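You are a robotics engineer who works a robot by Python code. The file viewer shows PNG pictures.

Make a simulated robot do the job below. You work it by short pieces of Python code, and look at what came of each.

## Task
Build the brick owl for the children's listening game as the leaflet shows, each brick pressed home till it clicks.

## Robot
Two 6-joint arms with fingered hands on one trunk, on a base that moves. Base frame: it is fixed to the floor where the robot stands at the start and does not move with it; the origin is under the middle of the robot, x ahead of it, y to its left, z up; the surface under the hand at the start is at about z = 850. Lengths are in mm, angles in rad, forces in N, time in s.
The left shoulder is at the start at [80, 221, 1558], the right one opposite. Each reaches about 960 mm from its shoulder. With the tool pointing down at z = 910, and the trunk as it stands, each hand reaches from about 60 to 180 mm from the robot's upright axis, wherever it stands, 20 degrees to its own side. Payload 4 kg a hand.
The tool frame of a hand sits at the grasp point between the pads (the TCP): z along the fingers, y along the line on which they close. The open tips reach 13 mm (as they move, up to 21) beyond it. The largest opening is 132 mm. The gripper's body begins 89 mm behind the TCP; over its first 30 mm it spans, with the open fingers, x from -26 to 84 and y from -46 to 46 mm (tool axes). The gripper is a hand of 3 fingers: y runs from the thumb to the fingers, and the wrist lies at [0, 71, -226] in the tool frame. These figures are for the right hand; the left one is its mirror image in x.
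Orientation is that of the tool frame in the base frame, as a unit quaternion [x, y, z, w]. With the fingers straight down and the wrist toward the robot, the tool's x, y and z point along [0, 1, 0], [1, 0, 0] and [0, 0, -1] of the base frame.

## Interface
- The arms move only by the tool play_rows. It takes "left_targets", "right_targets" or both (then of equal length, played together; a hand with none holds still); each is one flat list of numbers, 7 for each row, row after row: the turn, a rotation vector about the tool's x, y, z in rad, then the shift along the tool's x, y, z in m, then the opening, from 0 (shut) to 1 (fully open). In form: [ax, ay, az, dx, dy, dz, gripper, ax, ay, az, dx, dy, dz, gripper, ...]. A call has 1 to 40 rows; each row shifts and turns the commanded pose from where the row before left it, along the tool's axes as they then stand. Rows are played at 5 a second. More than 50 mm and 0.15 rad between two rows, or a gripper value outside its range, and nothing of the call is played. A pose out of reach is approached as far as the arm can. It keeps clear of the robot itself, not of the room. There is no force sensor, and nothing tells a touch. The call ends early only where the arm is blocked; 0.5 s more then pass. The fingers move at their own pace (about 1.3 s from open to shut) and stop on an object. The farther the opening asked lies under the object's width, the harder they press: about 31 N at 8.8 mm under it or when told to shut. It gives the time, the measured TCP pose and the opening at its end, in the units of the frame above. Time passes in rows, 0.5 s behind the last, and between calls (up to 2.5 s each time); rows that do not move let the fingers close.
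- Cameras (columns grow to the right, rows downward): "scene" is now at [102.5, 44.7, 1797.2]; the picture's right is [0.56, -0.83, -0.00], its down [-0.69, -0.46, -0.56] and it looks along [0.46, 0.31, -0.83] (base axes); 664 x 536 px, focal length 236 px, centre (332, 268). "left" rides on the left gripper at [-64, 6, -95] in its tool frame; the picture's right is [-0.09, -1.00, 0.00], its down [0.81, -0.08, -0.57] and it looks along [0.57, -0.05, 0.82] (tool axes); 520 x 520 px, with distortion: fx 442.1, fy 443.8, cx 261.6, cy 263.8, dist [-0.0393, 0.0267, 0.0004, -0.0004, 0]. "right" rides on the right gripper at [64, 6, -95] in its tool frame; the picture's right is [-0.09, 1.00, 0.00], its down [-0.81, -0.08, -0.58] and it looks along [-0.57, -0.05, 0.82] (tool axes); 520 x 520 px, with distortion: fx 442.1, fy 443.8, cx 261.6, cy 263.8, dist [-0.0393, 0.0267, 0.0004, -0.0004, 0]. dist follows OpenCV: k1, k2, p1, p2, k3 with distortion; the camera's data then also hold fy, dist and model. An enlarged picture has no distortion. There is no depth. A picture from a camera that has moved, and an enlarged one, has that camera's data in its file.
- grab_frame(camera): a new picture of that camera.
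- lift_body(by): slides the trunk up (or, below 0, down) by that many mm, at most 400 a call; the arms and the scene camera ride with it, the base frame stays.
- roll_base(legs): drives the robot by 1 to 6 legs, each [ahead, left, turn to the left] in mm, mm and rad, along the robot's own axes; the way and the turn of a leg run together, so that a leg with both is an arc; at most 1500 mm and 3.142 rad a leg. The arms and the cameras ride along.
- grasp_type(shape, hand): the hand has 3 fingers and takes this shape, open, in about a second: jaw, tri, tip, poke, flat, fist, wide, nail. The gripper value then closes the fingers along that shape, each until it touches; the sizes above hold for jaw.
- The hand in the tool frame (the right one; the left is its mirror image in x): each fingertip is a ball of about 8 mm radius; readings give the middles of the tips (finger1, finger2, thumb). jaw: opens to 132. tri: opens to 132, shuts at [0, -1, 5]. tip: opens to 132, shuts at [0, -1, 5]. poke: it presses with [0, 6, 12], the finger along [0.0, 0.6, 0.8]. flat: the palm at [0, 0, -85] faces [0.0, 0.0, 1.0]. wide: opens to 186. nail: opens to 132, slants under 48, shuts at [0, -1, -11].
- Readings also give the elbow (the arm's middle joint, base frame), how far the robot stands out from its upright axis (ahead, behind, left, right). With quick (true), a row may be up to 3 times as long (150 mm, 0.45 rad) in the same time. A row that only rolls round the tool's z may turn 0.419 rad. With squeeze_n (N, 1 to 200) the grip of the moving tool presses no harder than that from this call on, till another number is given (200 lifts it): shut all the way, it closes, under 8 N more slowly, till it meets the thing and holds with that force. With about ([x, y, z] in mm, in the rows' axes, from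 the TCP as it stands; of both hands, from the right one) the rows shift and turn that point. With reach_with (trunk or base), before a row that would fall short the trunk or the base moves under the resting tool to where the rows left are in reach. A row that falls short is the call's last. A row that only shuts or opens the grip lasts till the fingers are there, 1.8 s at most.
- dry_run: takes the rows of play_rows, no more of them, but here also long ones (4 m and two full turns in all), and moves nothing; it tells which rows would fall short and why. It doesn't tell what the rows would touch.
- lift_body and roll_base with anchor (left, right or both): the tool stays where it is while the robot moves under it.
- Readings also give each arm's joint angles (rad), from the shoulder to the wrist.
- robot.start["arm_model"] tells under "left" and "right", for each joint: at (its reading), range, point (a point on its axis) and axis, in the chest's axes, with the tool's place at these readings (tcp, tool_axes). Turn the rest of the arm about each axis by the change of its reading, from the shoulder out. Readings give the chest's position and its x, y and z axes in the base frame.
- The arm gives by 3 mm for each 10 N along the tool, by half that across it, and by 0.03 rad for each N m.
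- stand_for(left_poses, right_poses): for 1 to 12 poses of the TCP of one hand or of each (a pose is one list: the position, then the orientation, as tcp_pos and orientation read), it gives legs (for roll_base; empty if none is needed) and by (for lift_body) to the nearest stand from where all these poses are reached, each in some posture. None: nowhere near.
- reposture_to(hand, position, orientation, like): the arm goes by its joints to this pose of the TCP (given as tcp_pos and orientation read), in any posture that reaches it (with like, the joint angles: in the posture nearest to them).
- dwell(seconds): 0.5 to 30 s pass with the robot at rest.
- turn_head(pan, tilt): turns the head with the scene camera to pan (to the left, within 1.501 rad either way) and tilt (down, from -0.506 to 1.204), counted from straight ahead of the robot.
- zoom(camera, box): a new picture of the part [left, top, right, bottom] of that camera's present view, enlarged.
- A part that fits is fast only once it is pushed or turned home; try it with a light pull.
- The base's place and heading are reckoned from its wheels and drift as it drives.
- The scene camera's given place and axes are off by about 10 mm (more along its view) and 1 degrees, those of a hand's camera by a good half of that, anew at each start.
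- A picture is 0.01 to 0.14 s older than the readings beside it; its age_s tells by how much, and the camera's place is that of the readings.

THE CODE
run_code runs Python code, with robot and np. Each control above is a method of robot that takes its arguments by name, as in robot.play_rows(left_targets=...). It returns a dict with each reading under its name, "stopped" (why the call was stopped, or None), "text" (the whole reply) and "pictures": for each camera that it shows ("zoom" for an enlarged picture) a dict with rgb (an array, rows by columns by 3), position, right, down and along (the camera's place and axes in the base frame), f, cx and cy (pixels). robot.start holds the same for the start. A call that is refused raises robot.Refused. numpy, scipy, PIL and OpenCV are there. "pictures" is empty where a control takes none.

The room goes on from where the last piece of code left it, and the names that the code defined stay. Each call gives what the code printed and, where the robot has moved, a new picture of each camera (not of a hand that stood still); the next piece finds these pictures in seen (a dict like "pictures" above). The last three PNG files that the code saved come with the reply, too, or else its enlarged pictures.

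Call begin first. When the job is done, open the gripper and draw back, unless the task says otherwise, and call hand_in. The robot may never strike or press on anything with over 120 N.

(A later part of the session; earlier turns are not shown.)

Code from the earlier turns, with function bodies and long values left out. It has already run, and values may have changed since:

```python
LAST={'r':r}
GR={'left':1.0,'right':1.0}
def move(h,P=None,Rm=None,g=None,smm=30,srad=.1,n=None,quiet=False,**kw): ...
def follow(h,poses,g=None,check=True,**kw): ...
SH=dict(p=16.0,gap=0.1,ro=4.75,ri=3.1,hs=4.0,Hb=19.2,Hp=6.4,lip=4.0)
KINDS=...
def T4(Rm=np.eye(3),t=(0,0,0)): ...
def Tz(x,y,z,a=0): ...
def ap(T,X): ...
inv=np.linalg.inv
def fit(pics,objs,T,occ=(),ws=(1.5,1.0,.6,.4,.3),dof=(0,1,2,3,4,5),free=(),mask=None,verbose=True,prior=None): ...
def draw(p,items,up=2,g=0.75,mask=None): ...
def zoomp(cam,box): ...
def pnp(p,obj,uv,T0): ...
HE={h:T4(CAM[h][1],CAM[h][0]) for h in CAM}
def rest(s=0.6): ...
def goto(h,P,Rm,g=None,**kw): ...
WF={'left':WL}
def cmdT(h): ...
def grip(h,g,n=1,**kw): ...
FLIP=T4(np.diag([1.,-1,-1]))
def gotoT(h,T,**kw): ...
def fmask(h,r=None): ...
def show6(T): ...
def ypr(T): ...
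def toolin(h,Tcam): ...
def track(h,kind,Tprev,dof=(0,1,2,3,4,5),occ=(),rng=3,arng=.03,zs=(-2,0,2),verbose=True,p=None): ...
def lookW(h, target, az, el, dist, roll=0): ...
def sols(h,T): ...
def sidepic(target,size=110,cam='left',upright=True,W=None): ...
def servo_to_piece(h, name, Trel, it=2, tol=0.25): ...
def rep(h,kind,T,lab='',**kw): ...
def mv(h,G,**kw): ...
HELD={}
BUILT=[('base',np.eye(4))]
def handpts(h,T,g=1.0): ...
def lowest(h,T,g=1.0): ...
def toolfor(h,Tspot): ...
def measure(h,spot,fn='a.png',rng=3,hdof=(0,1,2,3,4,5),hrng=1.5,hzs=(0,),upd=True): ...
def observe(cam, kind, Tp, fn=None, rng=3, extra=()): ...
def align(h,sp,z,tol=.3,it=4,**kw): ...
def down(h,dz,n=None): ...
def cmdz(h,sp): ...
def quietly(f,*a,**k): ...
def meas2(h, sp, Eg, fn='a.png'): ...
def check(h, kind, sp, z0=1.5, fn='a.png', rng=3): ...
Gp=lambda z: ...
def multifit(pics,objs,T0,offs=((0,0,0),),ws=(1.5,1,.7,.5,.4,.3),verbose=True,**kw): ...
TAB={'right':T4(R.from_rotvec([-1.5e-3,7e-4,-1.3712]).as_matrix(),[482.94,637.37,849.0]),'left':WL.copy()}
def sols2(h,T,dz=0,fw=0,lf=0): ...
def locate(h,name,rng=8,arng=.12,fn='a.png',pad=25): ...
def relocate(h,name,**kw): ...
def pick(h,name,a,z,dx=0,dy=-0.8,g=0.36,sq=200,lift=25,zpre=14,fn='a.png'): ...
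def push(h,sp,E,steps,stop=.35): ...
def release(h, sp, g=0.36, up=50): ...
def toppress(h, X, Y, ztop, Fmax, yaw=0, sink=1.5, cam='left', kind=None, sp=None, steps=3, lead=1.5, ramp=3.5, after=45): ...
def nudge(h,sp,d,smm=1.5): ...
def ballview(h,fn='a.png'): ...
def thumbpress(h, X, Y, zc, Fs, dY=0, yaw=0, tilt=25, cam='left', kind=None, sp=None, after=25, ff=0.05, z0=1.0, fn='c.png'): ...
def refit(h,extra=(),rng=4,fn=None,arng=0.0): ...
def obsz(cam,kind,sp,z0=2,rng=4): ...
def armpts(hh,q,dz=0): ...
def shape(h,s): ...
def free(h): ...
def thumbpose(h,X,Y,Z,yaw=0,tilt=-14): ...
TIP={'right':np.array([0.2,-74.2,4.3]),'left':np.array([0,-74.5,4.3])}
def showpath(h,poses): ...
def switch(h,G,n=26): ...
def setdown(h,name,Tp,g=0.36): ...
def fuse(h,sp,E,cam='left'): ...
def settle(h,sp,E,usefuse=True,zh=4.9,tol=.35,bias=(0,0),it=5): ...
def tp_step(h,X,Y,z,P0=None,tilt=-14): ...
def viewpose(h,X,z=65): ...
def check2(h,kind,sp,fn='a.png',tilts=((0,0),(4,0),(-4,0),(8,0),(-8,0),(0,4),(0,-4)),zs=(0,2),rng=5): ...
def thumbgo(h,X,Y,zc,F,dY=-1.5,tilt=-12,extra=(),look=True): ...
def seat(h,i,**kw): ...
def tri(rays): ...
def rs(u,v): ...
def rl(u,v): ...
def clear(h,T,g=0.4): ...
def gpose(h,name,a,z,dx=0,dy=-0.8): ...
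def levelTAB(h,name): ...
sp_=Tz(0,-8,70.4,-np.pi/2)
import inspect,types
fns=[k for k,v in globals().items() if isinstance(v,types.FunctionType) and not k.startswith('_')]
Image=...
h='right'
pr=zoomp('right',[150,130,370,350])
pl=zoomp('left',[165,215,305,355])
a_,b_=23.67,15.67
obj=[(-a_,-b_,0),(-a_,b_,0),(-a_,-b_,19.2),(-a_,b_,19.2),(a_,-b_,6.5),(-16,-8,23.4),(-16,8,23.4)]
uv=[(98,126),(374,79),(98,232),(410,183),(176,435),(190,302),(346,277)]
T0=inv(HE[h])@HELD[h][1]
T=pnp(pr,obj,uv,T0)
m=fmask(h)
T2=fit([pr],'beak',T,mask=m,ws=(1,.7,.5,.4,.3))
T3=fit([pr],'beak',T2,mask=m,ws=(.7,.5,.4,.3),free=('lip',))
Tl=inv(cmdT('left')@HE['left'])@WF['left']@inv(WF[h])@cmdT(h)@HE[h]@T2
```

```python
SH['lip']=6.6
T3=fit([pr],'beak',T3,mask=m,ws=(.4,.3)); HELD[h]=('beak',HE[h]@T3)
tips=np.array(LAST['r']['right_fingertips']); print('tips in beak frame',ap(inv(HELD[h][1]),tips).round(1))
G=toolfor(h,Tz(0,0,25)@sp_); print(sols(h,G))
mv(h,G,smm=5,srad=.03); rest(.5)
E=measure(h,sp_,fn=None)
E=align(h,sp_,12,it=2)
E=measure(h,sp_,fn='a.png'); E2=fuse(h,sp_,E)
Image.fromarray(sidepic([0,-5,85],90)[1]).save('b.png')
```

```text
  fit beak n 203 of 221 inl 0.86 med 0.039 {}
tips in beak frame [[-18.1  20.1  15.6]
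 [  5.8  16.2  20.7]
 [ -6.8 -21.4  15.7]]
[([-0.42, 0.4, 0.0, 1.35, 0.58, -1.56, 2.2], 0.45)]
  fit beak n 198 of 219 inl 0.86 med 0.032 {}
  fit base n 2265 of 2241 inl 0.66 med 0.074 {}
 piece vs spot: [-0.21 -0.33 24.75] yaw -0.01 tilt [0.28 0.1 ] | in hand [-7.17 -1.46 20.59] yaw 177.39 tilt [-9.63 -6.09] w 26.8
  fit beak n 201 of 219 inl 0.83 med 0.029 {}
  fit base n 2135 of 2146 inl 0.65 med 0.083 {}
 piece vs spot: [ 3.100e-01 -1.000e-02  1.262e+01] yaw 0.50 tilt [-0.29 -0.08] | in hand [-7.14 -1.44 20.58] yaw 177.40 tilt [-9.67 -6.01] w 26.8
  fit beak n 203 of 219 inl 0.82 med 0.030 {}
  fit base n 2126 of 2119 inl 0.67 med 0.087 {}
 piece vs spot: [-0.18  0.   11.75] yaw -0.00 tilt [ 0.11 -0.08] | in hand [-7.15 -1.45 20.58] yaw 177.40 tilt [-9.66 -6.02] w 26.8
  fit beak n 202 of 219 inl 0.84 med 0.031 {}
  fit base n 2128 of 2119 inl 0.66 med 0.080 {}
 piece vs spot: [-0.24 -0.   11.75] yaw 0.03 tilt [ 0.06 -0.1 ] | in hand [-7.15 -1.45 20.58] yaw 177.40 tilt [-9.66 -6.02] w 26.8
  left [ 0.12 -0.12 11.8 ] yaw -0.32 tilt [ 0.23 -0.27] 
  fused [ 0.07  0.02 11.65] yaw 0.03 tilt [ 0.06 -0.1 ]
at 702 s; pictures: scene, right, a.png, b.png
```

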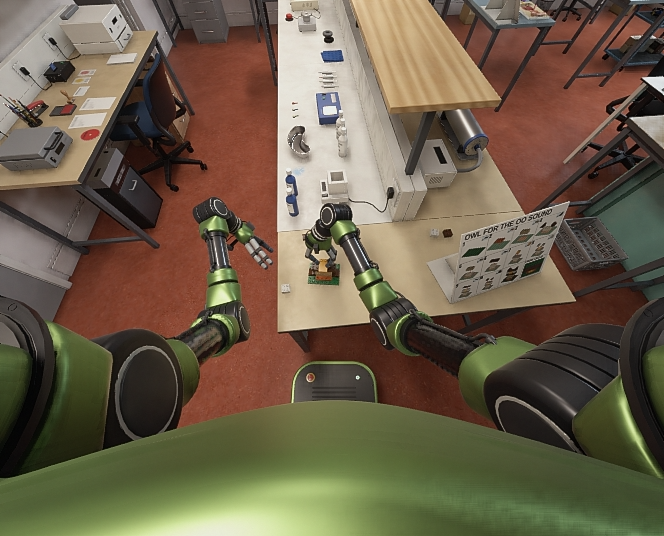

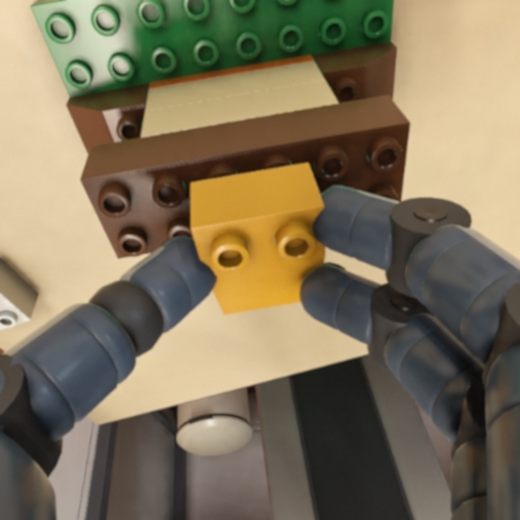

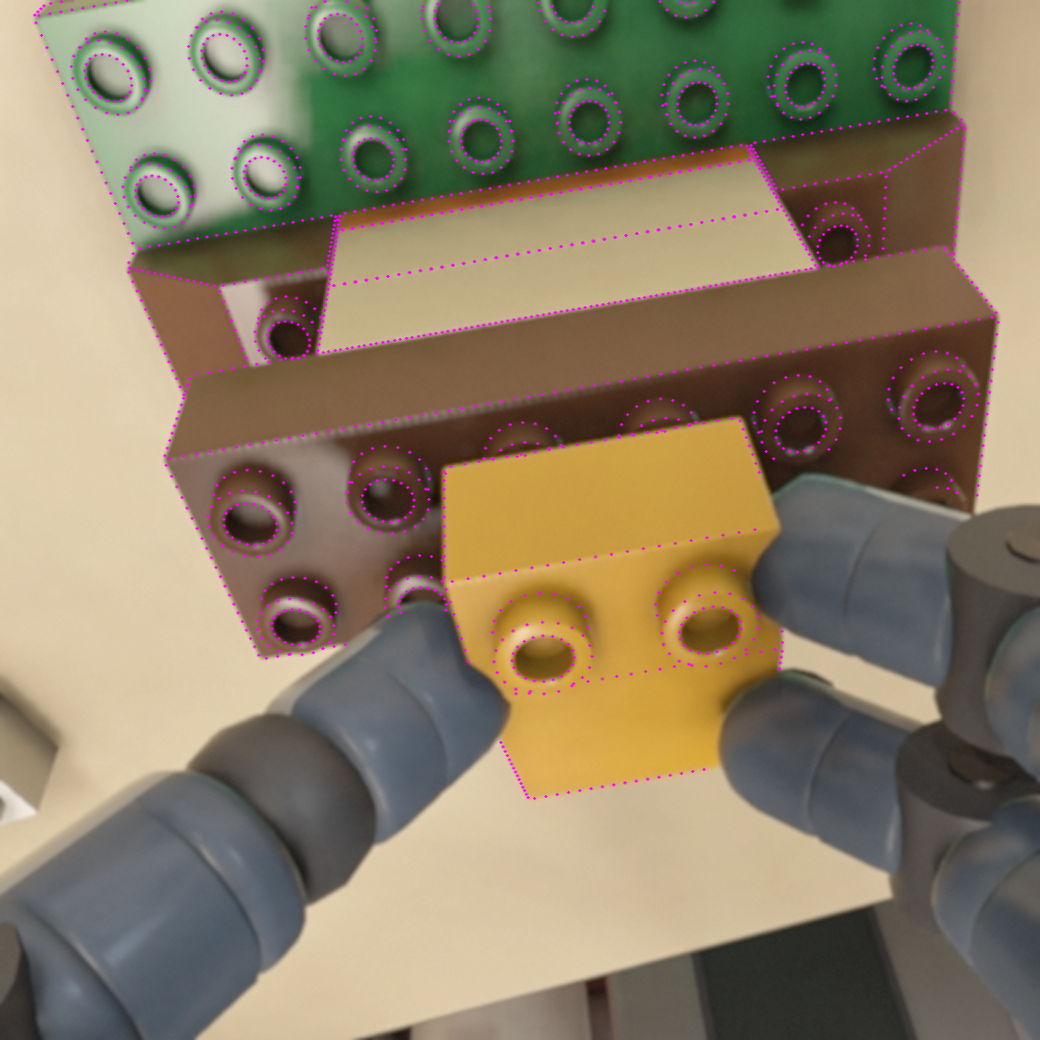

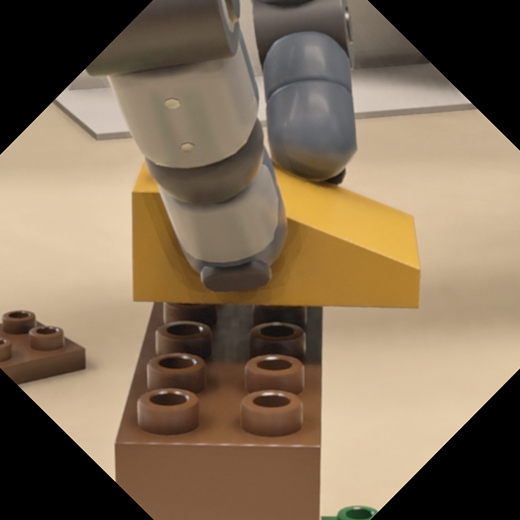

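```python
E=align(h,sp_,6.2,it=3); E2=fuse(h,sp_,E)
if np.abs(E2[:2,3]).max()<.6:
    E=push(h,sp_,E,(1.5,1.5,2,2))
    Image.fromarray(sidepic([0,-5,82],80)[1]).save('b.png')
```

```text
fit beak n 200 of 219 inl 0.83 med 0.031 {}
  fit base n 2055 of 2039 inl 0.67 med 0.075 {}
 piece vs spot: [-0.39  0.18  6.28] yaw -0.01 tilt [-0.03 -0.06] | in hand [-7.14 -1.44 20.57] yaw 177.37 tilt [-9.67 -6.03] w 26.8
  fit beak n 196 of 220 inl 0.84 med 0.032 {}
  fit base n 2050 of 2040 inl 0.67 med 0.086 {}
 piece vs spot: [-0.36  0.16  6.34] yaw 0.03 tilt [ 0.04 -0.09] | in hand [-7.12 -1.44 20.55] yaw 177.37 tilt [-9.68 -6.02] w 26.8
  fit beak n 201 of 220 inl 0.84 med 0.034 {}
  fit base n 2056 of 2041 inl 0.65 med 0.084 {}
 piece vs spot: [-0.36  0.18  6.37] yaw 0.02 tilt [ 0.03 -0.08] | in hand [-7.13 -1.44 20.55] yaw 177.37 tilt [-9.68 -6.02] w 26.8
  left [0.04 0.21 6.3 ] yaw -0.41 tilt [ 0.24 -0.29] 
  fused [0.01 0.21 6.19] yaw 0.02 tilt [ 0.03 -0.08]
cmd 4.9 piece [-0.35 -0.04  4.21] yaw -0.04 tilt [-0.13 -0.08] | hand [-7.14 -1.44 20.57] yaw 177.34 tilt [-9.66 -6.02] w 26.9 z 945.8
cmd 3.4 piece [-0.33 -0.05  3.9 ] yaw 0.02 tilt [-0.03 -0.01] | hand [-7.14 -1.43 20.49] yaw 177.29 tilt [-9.74 -6.07] w 26.9 z 945.5
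cmd 1.4 piece [-0.35 -0.05  3.44] yaw -0.01 tilt [0.24 0.2 ] | hand [-7.21 -1.48 20.33] yaw 177.25 tilt [-10.04  -6.21] w 26.7 z 945.4
cmd -0.6 piece [-0.37 -0.09  3.15] yaw 0.03 tilt [0.52 0.17] | hand [-7.22 -1.51 20.22] yaw 177.27 tilt [-10.26  -6.27] w 26.8 z 945.0
at 710 s; pictures: scene, right, a.png, b.png
```

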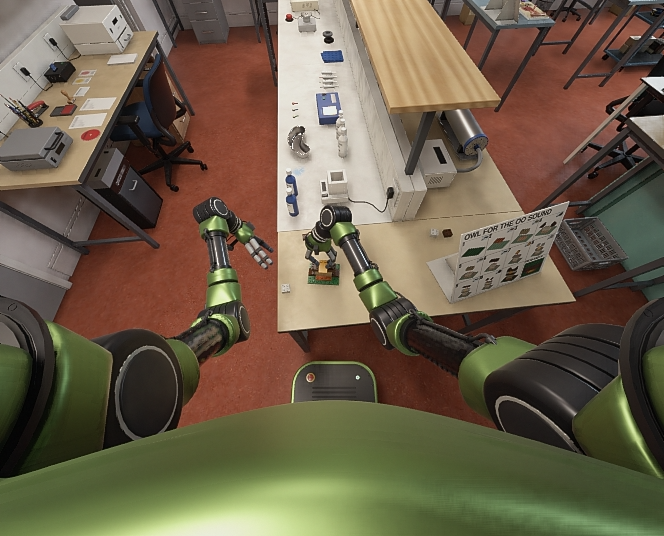

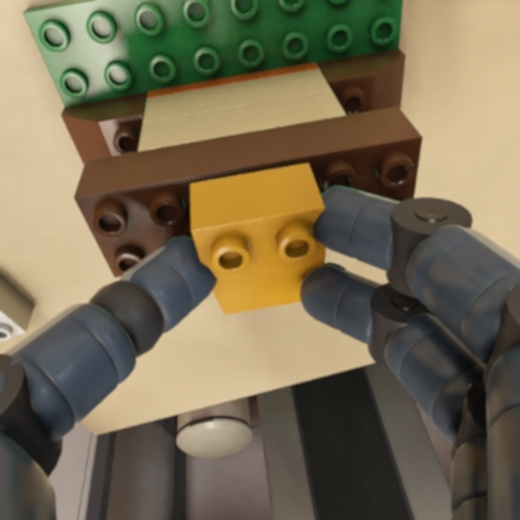

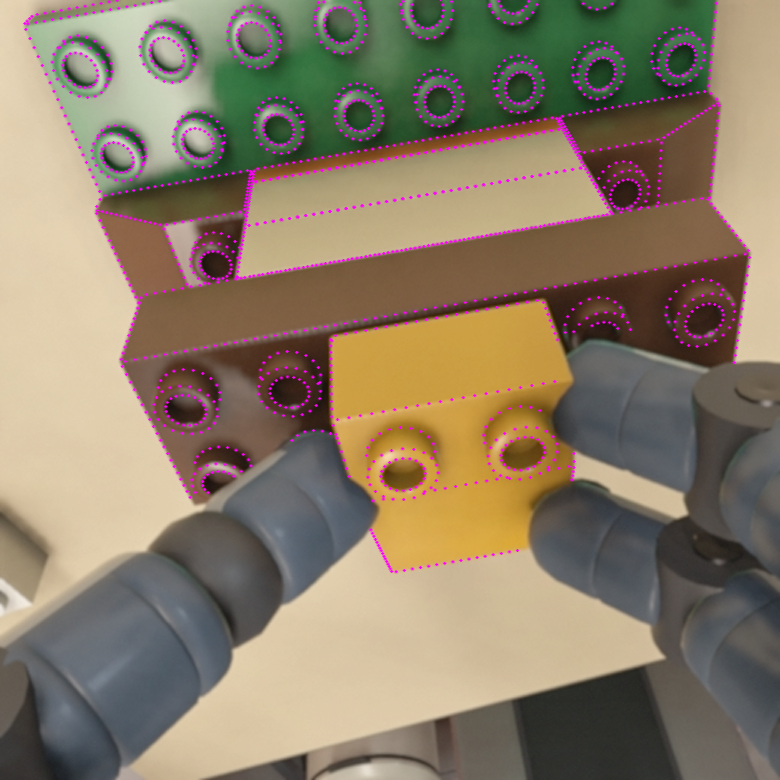

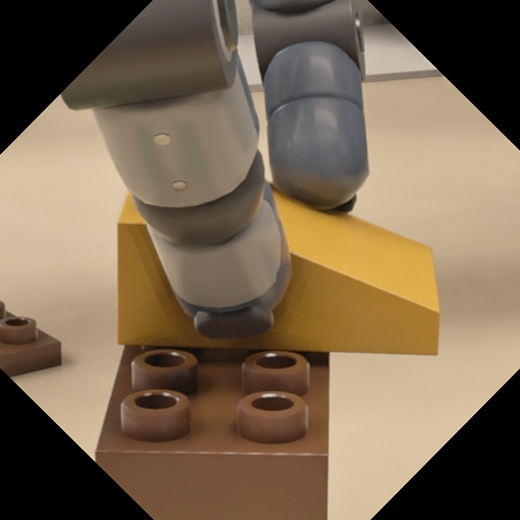

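```python
for dz in (1.5,1.5,1.5):
    down(h,dz); E=meas2(h,sp_,E)
    if E[2,3]<.35 or np.abs(E[:2,2]).max()>.07: break
Image.fromarray(sidepic([0,-5,82],80)[1]).save('b.png')
```

```text
cmd -2.1 piece [-0.23 -0.03  0.86] yaw 0.05 tilt [0.82 0.16] | hand [-7.32 -1.5  20.24] yaw 177.24 tilt [-10.53  -6.2 ] w 26.8 z 942.2
cmd -3.6 piece [-0.31 -0.04  0.67] yaw 0.03 tilt [0.75 0.01] | hand [-7.29 -1.47 20.21] yaw 177.11 tilt [-10.55  -5.92] w 27.1 z 941.9
cmd -5.1 piece [-0.37 -0.09  0.6 ] yaw -0.06 tilt [0.19 0.13] | hand [-7.27 -1.45 20.11] yaw 177.03 tilt [-10.19  -5.84] w 27.3 z 941.7
at 713 s; pictures: scene, a.png, b.png
```

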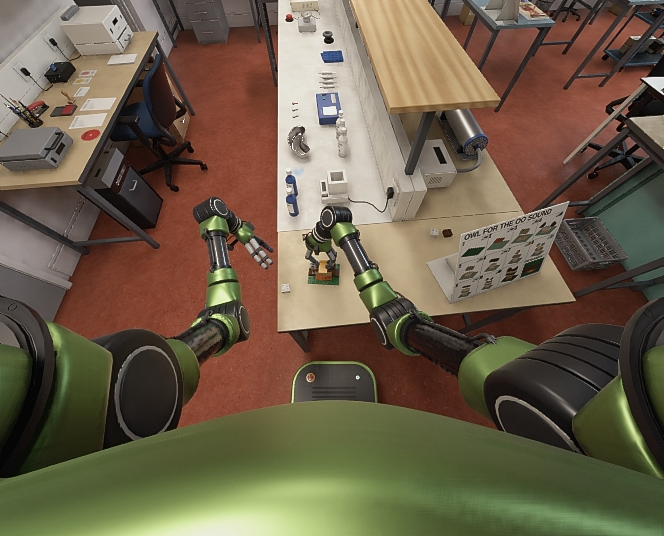

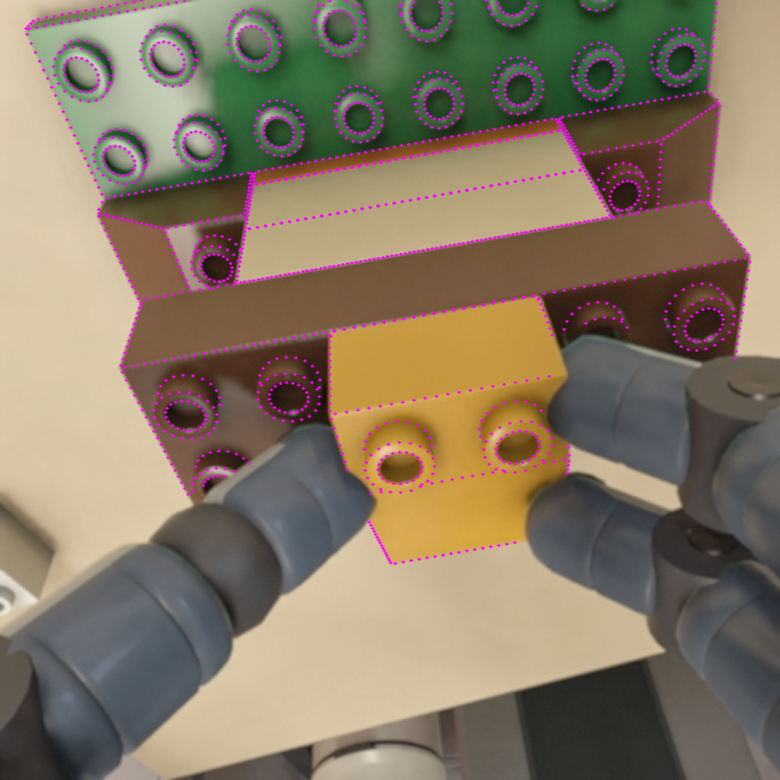

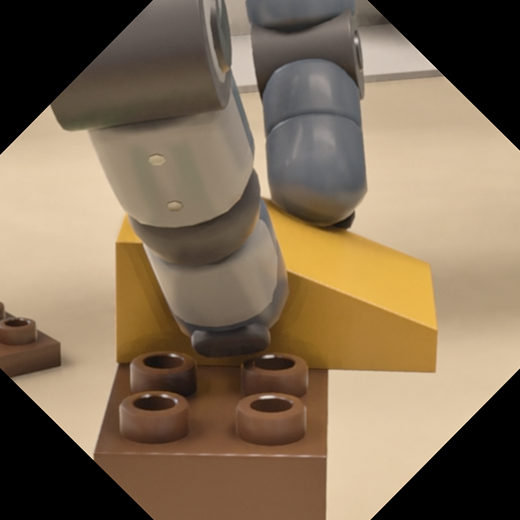

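```python
down(h,1.5); E=meas2(h,sp_,E,fn=None)
release(h,sp_,g=0.40,up=35); rest(.5)
HELD.pop(h,None)
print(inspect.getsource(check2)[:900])
E=check2(h,'beak',sp_,fn='a.png',tilts=((0,0),(2,0),(-2,0)),zs=(0,1))
E=check2('left','beak',sp_,fn=None,tilts=((0,0),(2,0),(-2,0)),zs=(0,1))
Image.fromarray(sidepic([0,-5,78],66)[1]).save('b.png')
```

```text
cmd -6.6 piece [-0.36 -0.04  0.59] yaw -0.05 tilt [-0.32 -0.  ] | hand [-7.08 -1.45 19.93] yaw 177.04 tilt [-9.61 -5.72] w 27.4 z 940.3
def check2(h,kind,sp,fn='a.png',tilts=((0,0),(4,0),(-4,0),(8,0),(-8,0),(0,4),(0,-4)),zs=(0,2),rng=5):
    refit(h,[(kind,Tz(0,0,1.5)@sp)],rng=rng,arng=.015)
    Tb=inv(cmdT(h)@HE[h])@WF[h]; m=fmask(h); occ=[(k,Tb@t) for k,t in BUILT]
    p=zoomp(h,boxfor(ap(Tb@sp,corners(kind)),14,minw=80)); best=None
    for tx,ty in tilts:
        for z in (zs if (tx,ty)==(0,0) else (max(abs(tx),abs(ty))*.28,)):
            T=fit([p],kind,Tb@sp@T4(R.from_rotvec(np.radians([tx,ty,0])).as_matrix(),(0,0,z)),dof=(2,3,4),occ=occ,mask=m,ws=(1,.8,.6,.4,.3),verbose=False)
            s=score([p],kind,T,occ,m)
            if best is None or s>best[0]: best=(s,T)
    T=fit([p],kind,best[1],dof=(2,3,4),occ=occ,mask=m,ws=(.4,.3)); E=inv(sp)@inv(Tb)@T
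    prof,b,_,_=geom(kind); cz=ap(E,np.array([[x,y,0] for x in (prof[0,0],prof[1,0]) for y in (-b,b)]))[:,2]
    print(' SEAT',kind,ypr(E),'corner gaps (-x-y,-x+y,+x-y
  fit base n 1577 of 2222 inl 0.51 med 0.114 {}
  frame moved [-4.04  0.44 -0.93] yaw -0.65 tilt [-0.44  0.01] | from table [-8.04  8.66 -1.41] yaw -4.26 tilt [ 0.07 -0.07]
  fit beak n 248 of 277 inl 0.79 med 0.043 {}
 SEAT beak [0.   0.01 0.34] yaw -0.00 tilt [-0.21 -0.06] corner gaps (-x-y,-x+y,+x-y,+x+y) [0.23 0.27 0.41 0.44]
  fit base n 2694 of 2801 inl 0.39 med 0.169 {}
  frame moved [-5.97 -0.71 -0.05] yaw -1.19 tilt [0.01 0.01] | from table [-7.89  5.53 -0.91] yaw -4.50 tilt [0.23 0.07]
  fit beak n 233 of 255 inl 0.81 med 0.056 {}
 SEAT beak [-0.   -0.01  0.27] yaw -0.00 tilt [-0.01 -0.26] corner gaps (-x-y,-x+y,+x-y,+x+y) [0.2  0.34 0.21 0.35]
at 718 s; pictures: scene, right, a.png, b.png
```

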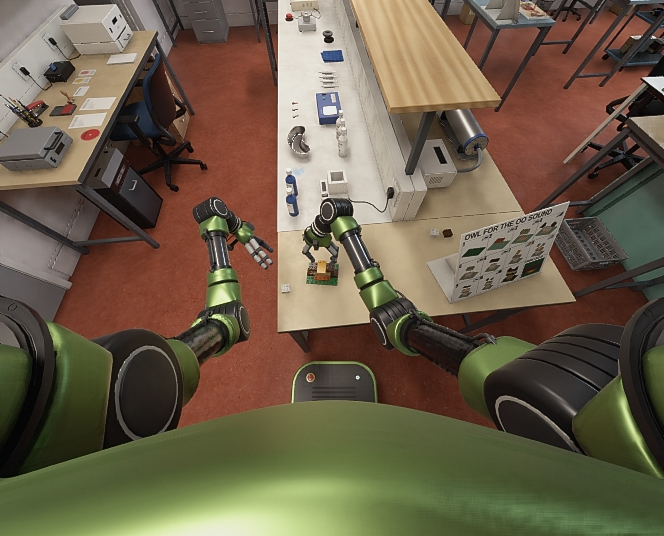

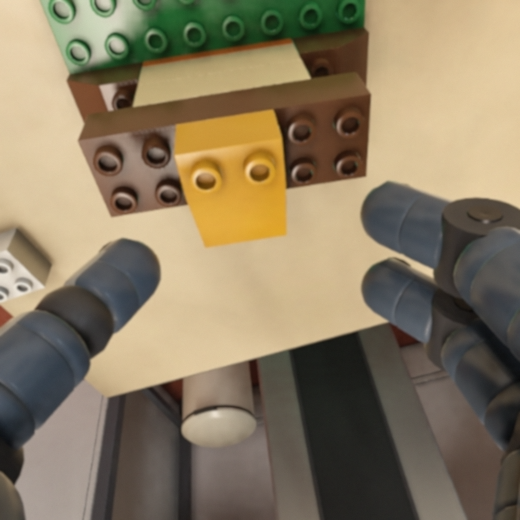

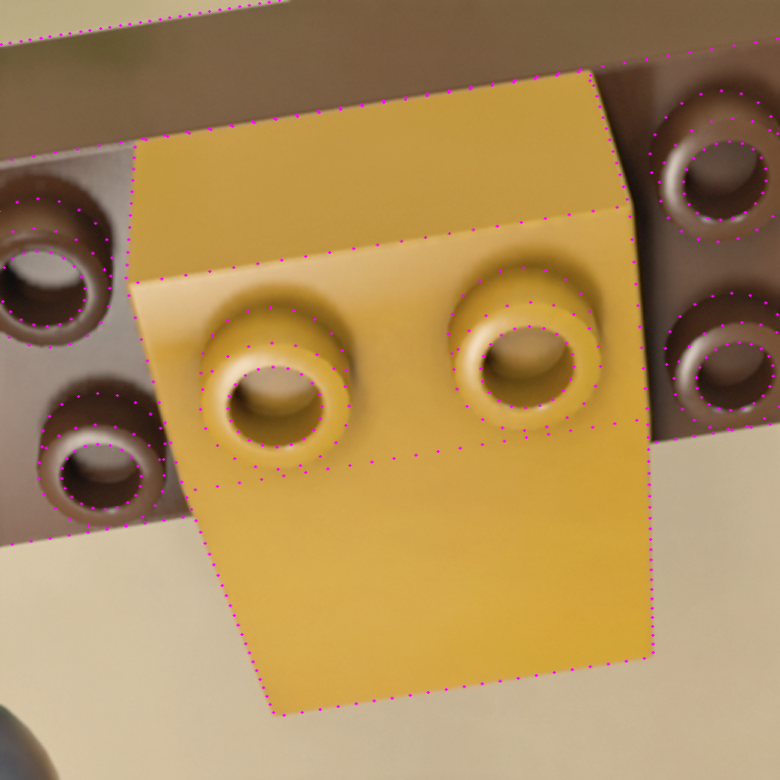

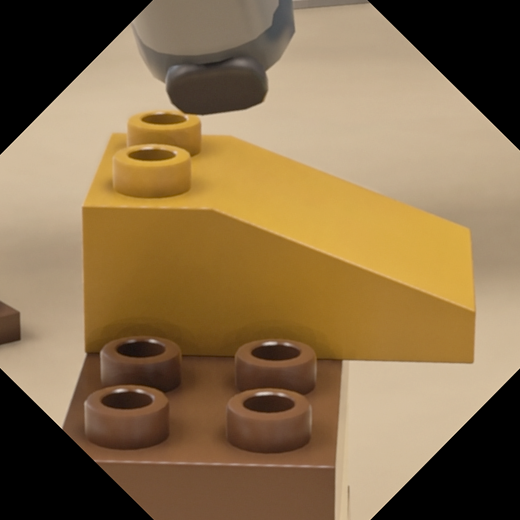

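```python
for f in [switch,follow,goto,move,gpose,sols2,clear,lookW]: pass
mv(h,T4(t=(0,0,40))@cmdT(h),smm=15)
Gp_=TAB[h]@Tz(200,-60,90,np.radians(90))@FLIP; Gm_=TAB[h]@Tz(200,-60,90,np.radians(-82))@FLIP
Gu=T4(t=(0,0,75))@Gp_
print(ypr(inv(TAB[h])@cmdT(h)),sols(h,Gp_),sols(h,Gm_))
grip(h,0.36)
follow(h,[(Gu[:3,3],Gu[:3,:3]),(Gp_[:3,3],Gp_[:3,:3])])
switch(h,Gm_)
print(LAST['r']['right_joints'] if 'right_joints' in LAST['r'] else [k for k in LAST['r']])
G1=TAB[h]@Tz(200,-60,165,np.radians(-82))@FLIP
G2=WF[h]@Tz(0,0,150)@FLIP
print(sols(h,G2))
```

```text
[ -4.19   7.27 163.9 ] yaw 83.84 tilt [ 4.98 -9.92] [([0.03, -0.01, 0.0, 1.81, 0.71, -1.76, 1.7], 0.25)] [([-0.34, 0.02, 0.0, 1.77, -0.72, -1.88, -1.56], 0.13)]
right t 722.6 pos [461.7 429.6 942.3] dpos [-1.9  0.2  4.6] drot [-0.001  0.001  0.003] w 47.0 q [0.03, -0.023, 0.0, 1.841, 0.714, -1.777, 1.714] 
right t 728.4 pos [461.4 429.1 942.6] dpos [-2.2 -0.3  4.9] drot [-0.005  0.    -0.001] w 47.0 q [-0.344, 0.01, 0.0, 1.805, -0.728, -1.894, -1.569] 
['stopped', 'text', 'time_s', 'left_tcp_pos', 'left_orientation', 'left_gripper_width', 'left_shape', 'left_fingertips', 'left_joint angles', 'left_elbow', 'right_tcp_pos', 'right_orientation', 'right_gripper_width', 'right_shape', 'right_fingertips', 'right_joint angles', 'right_elbow', "right joints allow a turn about the tool's z of", 'trunk travel left (down, up)', 'robot x, y, heading', 'stands out', 'chest position', 'chest axes', 'head pan, tilt', 'pictures']
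[([-0.63, 0.25, 0.0, 1.66, -0.44, -1.36, -2.46], 0.54)]
at 728 s; pictures: scene, right
```

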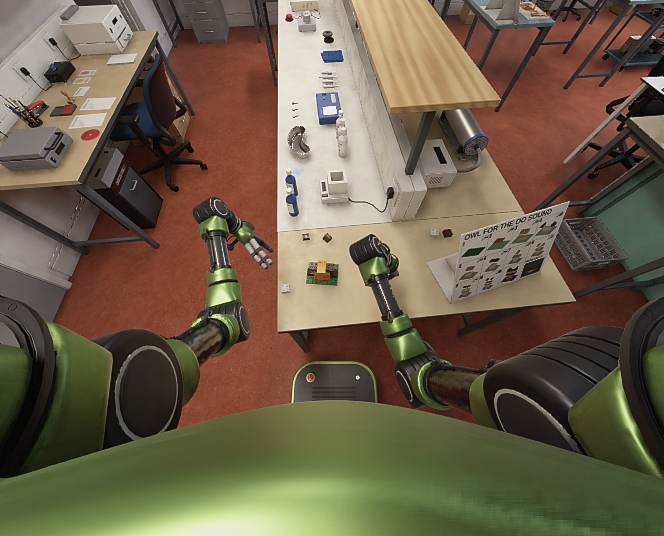

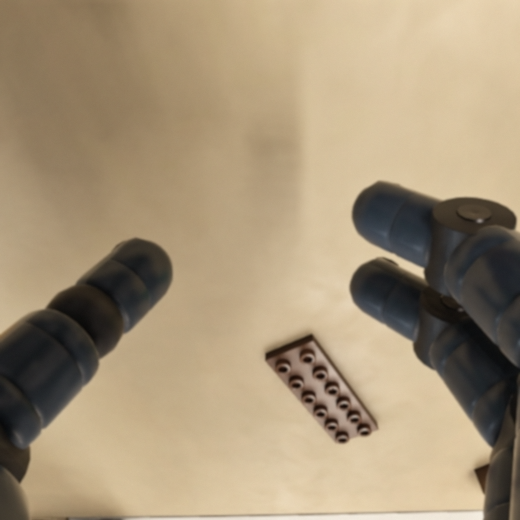

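```python
G2=WF[h]@Tz(0,0,135)@FLIP
follow(h,[(G1[:3,3],G1[:3,:3]),((T4(t=(0,0,25))@G2)[:3,3],G2[:3,:3]),(G2[:3,3],G2[:3,:3])]); rest(.5)
refit(h,[('beak',sp_)],rng=7,arng=.015,fn='a.png')
E=check2(h,'beak',sp_,fn=None,tilts=((0,0),),zs=(0,1))
```

```text
right hand would fall short: row 2 (row 2: joint 5 at its end (1 is at the shoulder); short by 16.0 mm and 0.0 rad; another posture of the arm reaches the last pose; with reach_with the robot looks for a place from which the rows are in reach)
right fingertips at the last pose, as now bent (base frame): [[457.0, 630.0, 980.0], [454.0, 654.0, 980.0], [520.0, 650.0, 981.0]]
Traceback (most recent call last):
  File "code110", line 2, in <module>
    follow(h,[(G1[:3,3],G1[:3,:3]),((T4(t=(0,0,25))@G2)[:3,3],G2[:3,:3]),(G2[:3,3],G2[:3,:3])]); rest(.5)
    ~~~~~~^^^^^^^^^^^^^^^^^^^^^^^^^^^^^^^^^^^^^^^^^^^^^^^^^^^^^^^^^^^^^^^^^^^^^^^^^^^^^^^^^^^^^
  File "code15", line 12, in follow
    if 'every row is in reach' not in t: print(t); raise RuntimeError('reach')
                                                   ^^^^^^^^^^^^^^^^^^^^^^^^^^^
RuntimeError: reach
at 728 s; pictures: scene
```

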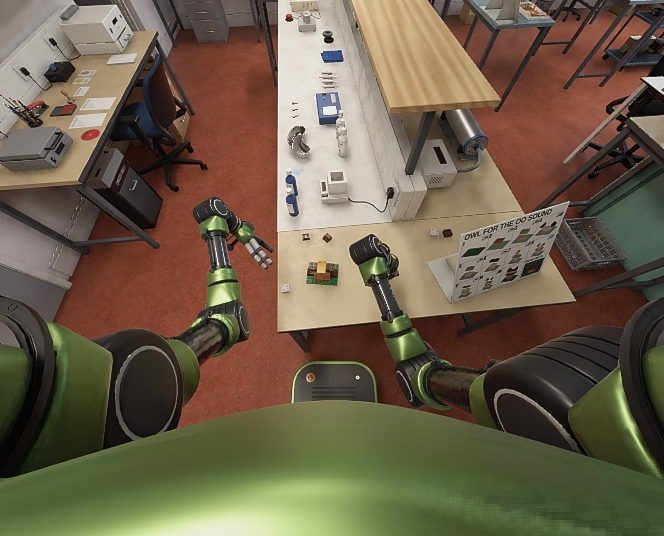

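```python
def via(h,Ts,**kw): return follow(h,[(T[:3,3],T[:3,:3]) for T in Ts],**kw)
via(h,[TAB[h]@Tz(190,-50,95,np.radians(-30))@FLIP,TAB[h]@Tz(140,-30,145,np.radians(-4))@FLIP,T4(t=(0,0,12))@G2,G2]); rest(.5)
refit(h,[('beak',sp_)],rng=7,arng=.015,fn='a.png')
E=check2(h,'beak',sp_,fn=None,tilts=((0,0),),zs=(0,1))
```

```text
right t 732.1 pos [486.5 645.4 986.1] dpos [-3.1 -1.4  5.2] drot [-0.004 -0.001  0.004] w 47.0 q [-0.639, 0.227, 0.0, 1.663, -0.454, -1.349, -2.449] 
  fit base n 1587 of 2050 inl 0.55 med 0.104 {}
  frame moved [-0.85 -0.54 -0.3 ] yaw -0.34 tilt [0.39 0.38] | from table [-8.93  8.18 -1.71] yaw -4.60 tilt [0.49 0.29]
  fit base n 1557 of 2022 inl 0.55 med 0.105 {}
  frame moved [ 0.01 -0.03  0.01] yaw -0.00 tilt [-0.    0.02] | from table [-8.92  8.15 -1.7 ] yaw -4.60 tilt [0.48 0.3 ]
  fit beak n 242 of 277 inl 0.69 med 0.068 {}
 SEAT beak [0.   0.   0.45] yaw -0.00 tilt [0.12 0.42] corner gaps (-x-y,-x+y,+x-y,+x+y) [0.61 0.39 0.52 0.29]
at 733 s; pictures: scene, right, a.png
```

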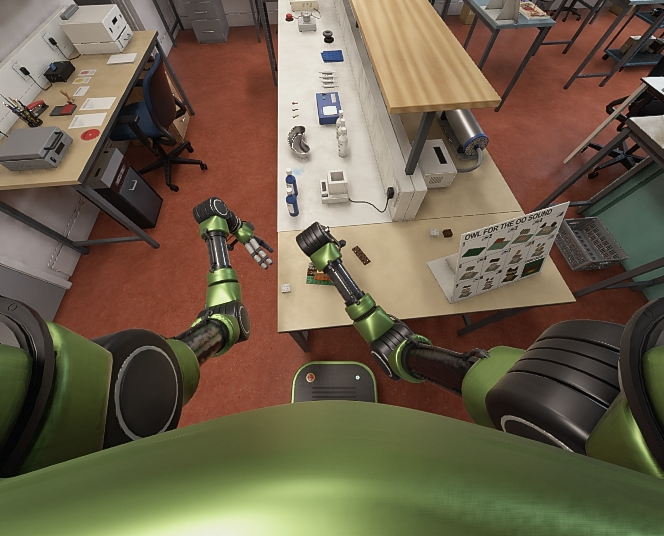

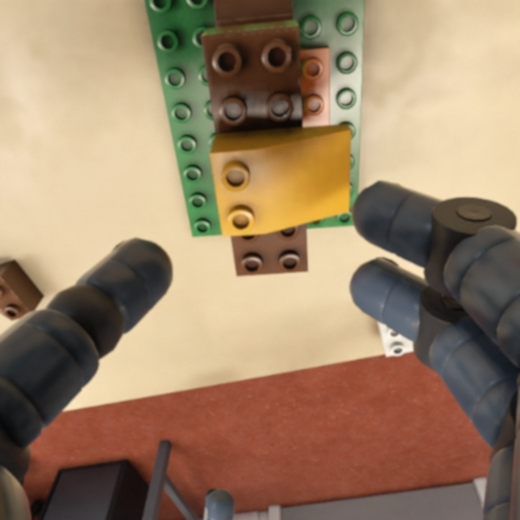

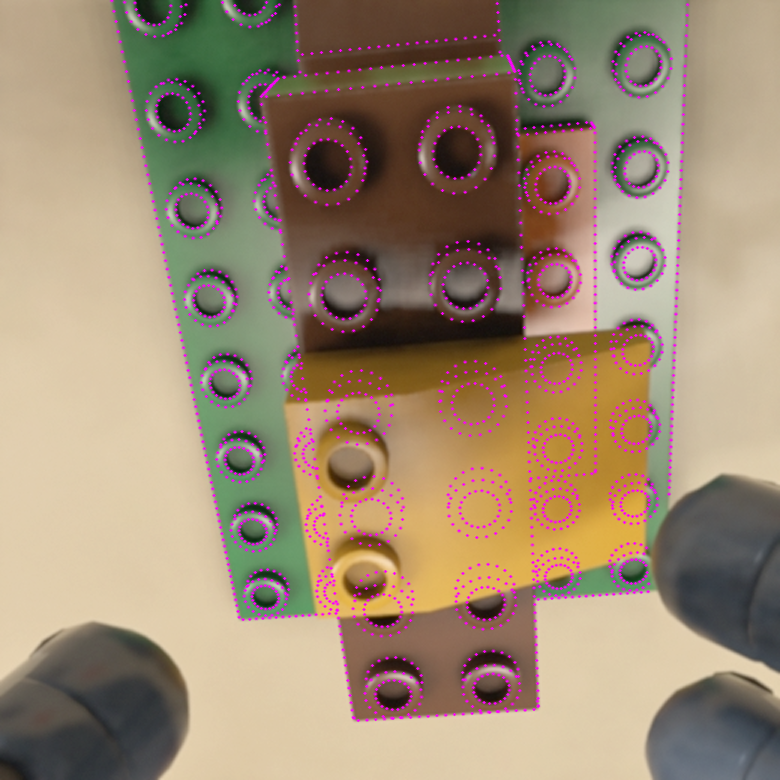

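```python
r=grip(h,0.0,squeeze_n=200); print(r['right_fingertips'],r['right_gripper_width'],TIP)
Image.fromarray(sidepic([0,0,110],100)[1]).save('b.png')
```

```text
[[12.1, 0.3, 3.0], [-12.6, -0.8, 2.8], [-0.2, 0.9, -0.2]] 0.1 {'right': array([  0.2, -74.2,   4.3]), 'left': array([  0. , -74.5,   4.3])}
at 735 s; pictures: scene, right, b.png
```

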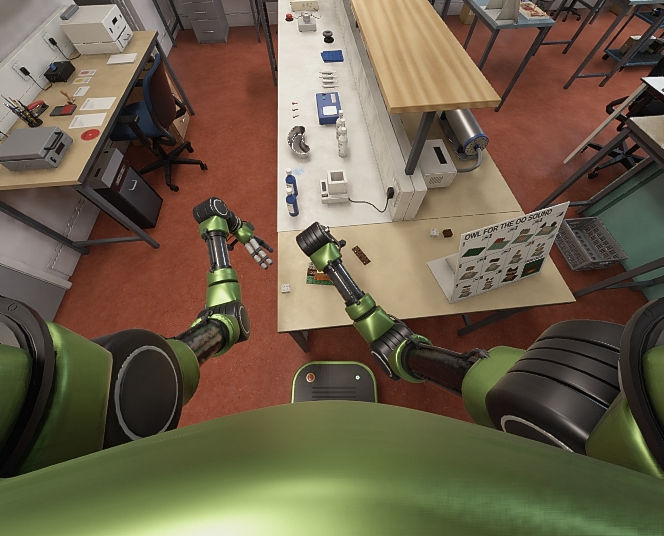

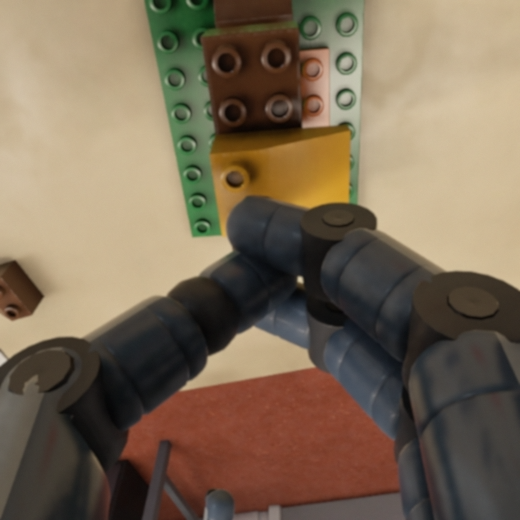

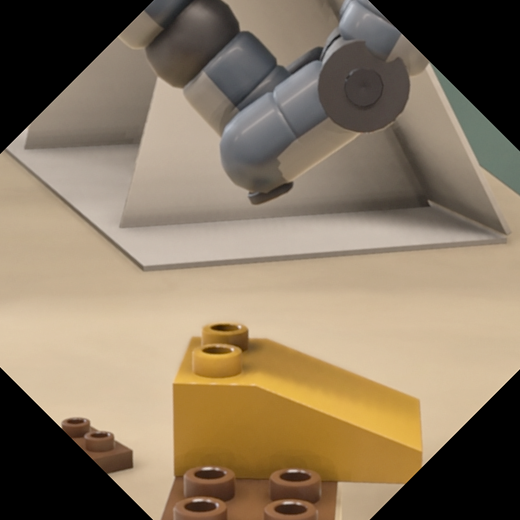

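```python
toppress(h,0,5.0,93.8,35,sink=0,kind='beak',sp=sp_)
E=check2('left','beak',sp_,fn=None,tilts=((0,0),(2,0),(-2,0)),zs=(0,1))
Image.fromarray(sidepic([0,-5,78],66)[1]).save('b.png')
```

```text
(base moved [-0.7  0.4  0.1] )  F~18 side [0.1 0.6] [0.   0.   0.09] yaw -0.00 tilt [-0.29 -0.41] [[11.8, -0.2, 1.6], [-11.8, -1.4, 1.7], [0.2, 1.4, -0.1]]
   (base moved [-1.3  1.3 -0. ] )  F~22 side [-0.2  1. ] [0.   0.   0.07] yaw 0.00 tilt [-1.   -0.45] [[12.4, -2.2, 1.5], [-12.1, -2.0, 1.7], [-0.1, 1.9, -0.5]]
   (base moved [-1.8  1.8  0. ] )  F~38 side [-1.7 -0. ] [-0.    0.    0.26] yaw 0.01 tilt [-1.7   0.89] [[11.8, -3.9, 0.1], [-11.6, -4.2, -0.2], [0.0, 3.3, -1.2]]
  fit base n 2630 of 2801 inl 0.36 med 0.179 {}
  frame moved [-0.44  1.13 -0.1 ] yaw -0.01 tilt [ 0.07 -0.42] | from table [-8.24  6.7  -1.01] yaw -4.51 tilt [ 0.27 -0.35]
  fit beak n 144 of 255 inl 0.48 med 0.126 {}
 SEAT beak [-0.    0.01  0.39] yaw -0.01 tilt [-0.58 -0.27] corner gaps (-x-y,-x+y,+x-y,+x+y) [0.08 0.23 0.56 0.7 ]
at 745 s; pictures: scene, right, c.png, b.png
```

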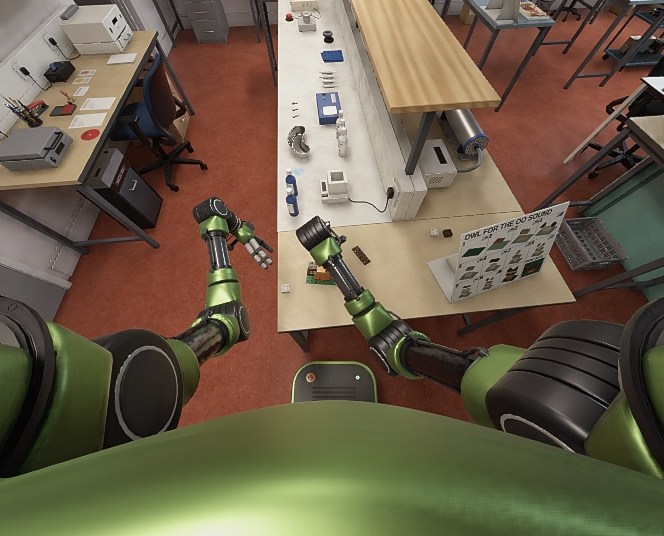

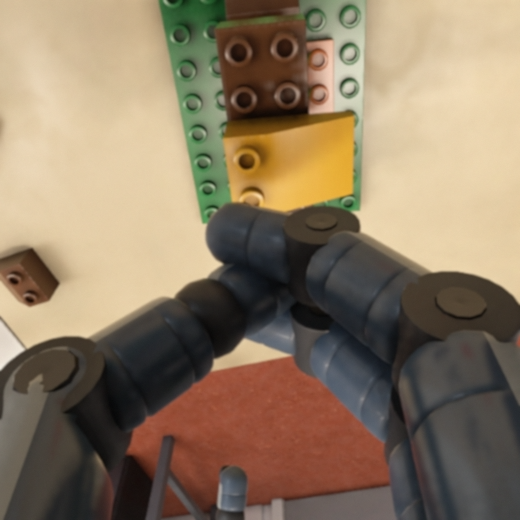

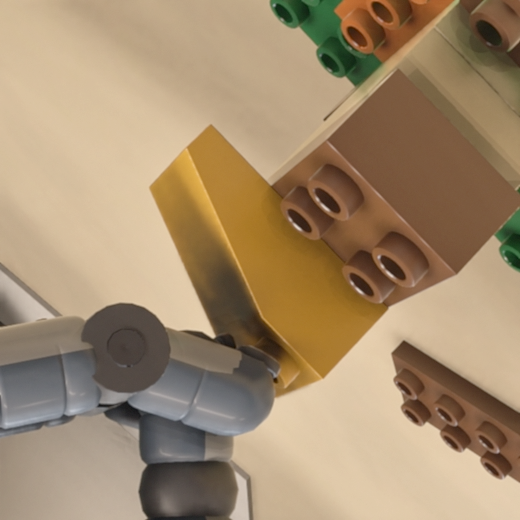

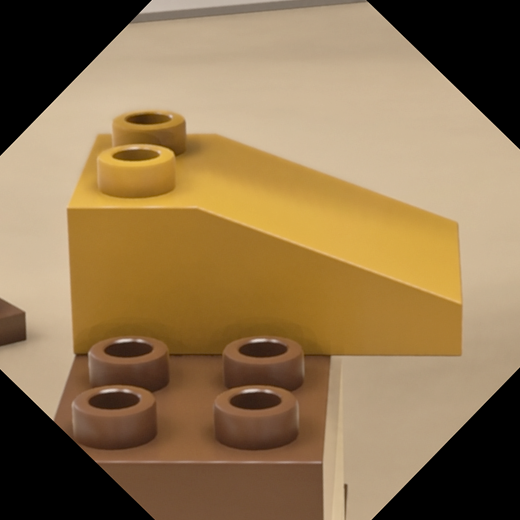

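```python
grip(h,0.36); rest(.3); refit(h,[('beak',sp_)],rng=4)
toppress(h,0,-5.5,87.4,30,sink=0,lead=0,ramp=4.5,kind='beak',sp=sp_,after=40)
E=check2('left','beak',sp_,fn='a.png',tilts=((0,0),(2,0),(-2,0),(0,1),(0,-1)),zs=(0,1))
Image.fromarray(sidepic([0,-5,78],66)[1]).save('b.png')
```

```text
Traceback (most recent call last):
  File "code114", line 1, in <module>
    grip(h,0.36); rest(.3); refit(h,[('beak',sp_)],rng=4)
                  ~~~~^^^^
  File "code21", line 40, in rest
    r=robot.dwell(seconds=s); LAST['r']=r; return r
Refused: 0.3 is not a number from 0.5 to 30
at 747 s; pictures: scene, right
```

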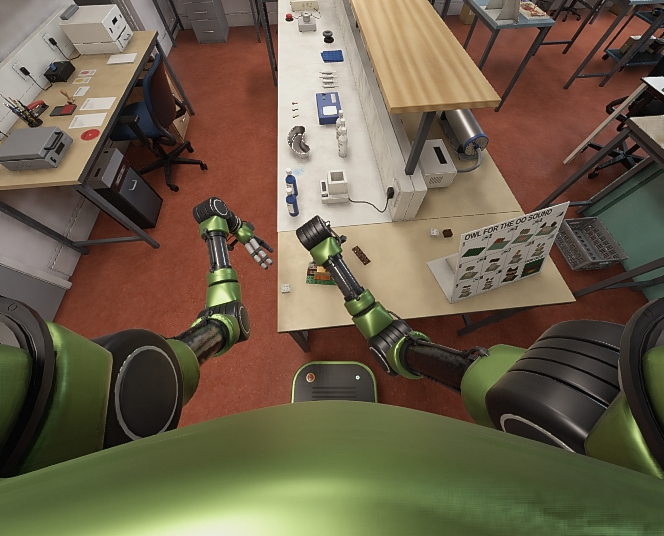

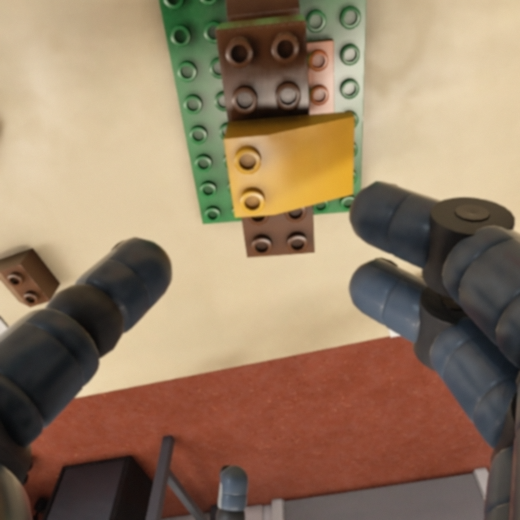

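```python
refit(h,[('beak',sp_)],rng=4)
E=check2(h,'beak',sp_,fn=None,tilts=((0,0),(0,-1.5)),zs=(0,1))
toppress(h,0,-5.5,87.4,30,sink=0,lead=0,ramp=4.5,kind='beak',sp=sp_,after=40)
E=check2('left','beak',sp_,fn='a.png',tilts=((0,0),(2,0),(-2,0),(0,1),(0,-1)),zs=(0,1))
Image.fromarray(sidepic([0,-5,78],66)[1]).save('b.png')
```

```text
fit base n 1624 of 2114 inl 0.50 med 0.120 {}
  frame moved [-0.44  2.15  1.81] yaw 0.21 tilt [-0.05  0.54] | from table [-9.17 10.33  0.11] yaw -4.39 tilt [0.48 0.84]
  fit base n 1588 of 2077 inl 0.49 med 0.123 {}
  frame moved [ 0.04  0.   -0.  ] yaw -0.00 tilt [-0.01 -0.01] | from table [-9.13 10.33  0.11] yaw -4.39 tilt [0.46 0.83]
  fit beak n 236 of 273 inl 0.67 med 0.075 {}
 SEAT beak [-0.   -0.    0.37] yaw -0.00 tilt [-0.18 -0.12] corner gaps (-x-y,-x+y,+x-y,+x+y) [0.26 0.33 0.41 0.47]
   (base moved [0.1 1.6 0.2] )  F~8 side [-0.3  0.2] [ 0.  -0.   0.3] yaw 0.01 tilt [-2.15  0.81] [[12.0, -2.0, 1.8], [-12.6, 0.7, 1.6], [0.5, 2.8, 0.5]]
   (base moved [ 1.2  2.5 -0.5] )  F~17 side [-0.3 -1.7] [-0.02 -0.    1.03] yaw -0.00 tilt [-2.65 -1.32] [[12.0, -3.4, 0.9], [-12.6, 0.7, 1.6], [-0.3, 2.5, -0.6]]
   (base moved [ 0.1  2.6 -0.4] )  F~25 side [ 0.3 -1.3] [ 0.01 -0.    0.12] yaw 0.01 tilt [-2.73  0.91] [[11.8, -4.1, 0.0], [-11.8, 0.4, 1.4], [0.2, 4.1, -1.4]]
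  fit base n 2574 of 2791 inl 0.37 med 0.178 {}
  frame moved [0.03 2.59 0.06] yaw 0.09 tilt [-0.08  0.15] | from table [-8.01  9.27 -0.93] yaw -4.41 tilt [ 0.21 -0.2 ]
  fit beak n 136 of 256 inl 0.48 med 0.132 {}
 SEAT beak [ 0.   -0.    0.33] yaw 0.01 tilt [-0.49 -0.1 ] corner gaps (-x-y,-x+y,+x-y,+x+y) [0.1  0.16 0.51 0.56]
at 759 s; pictures: scene, right, c.png, a.png, b.png
```

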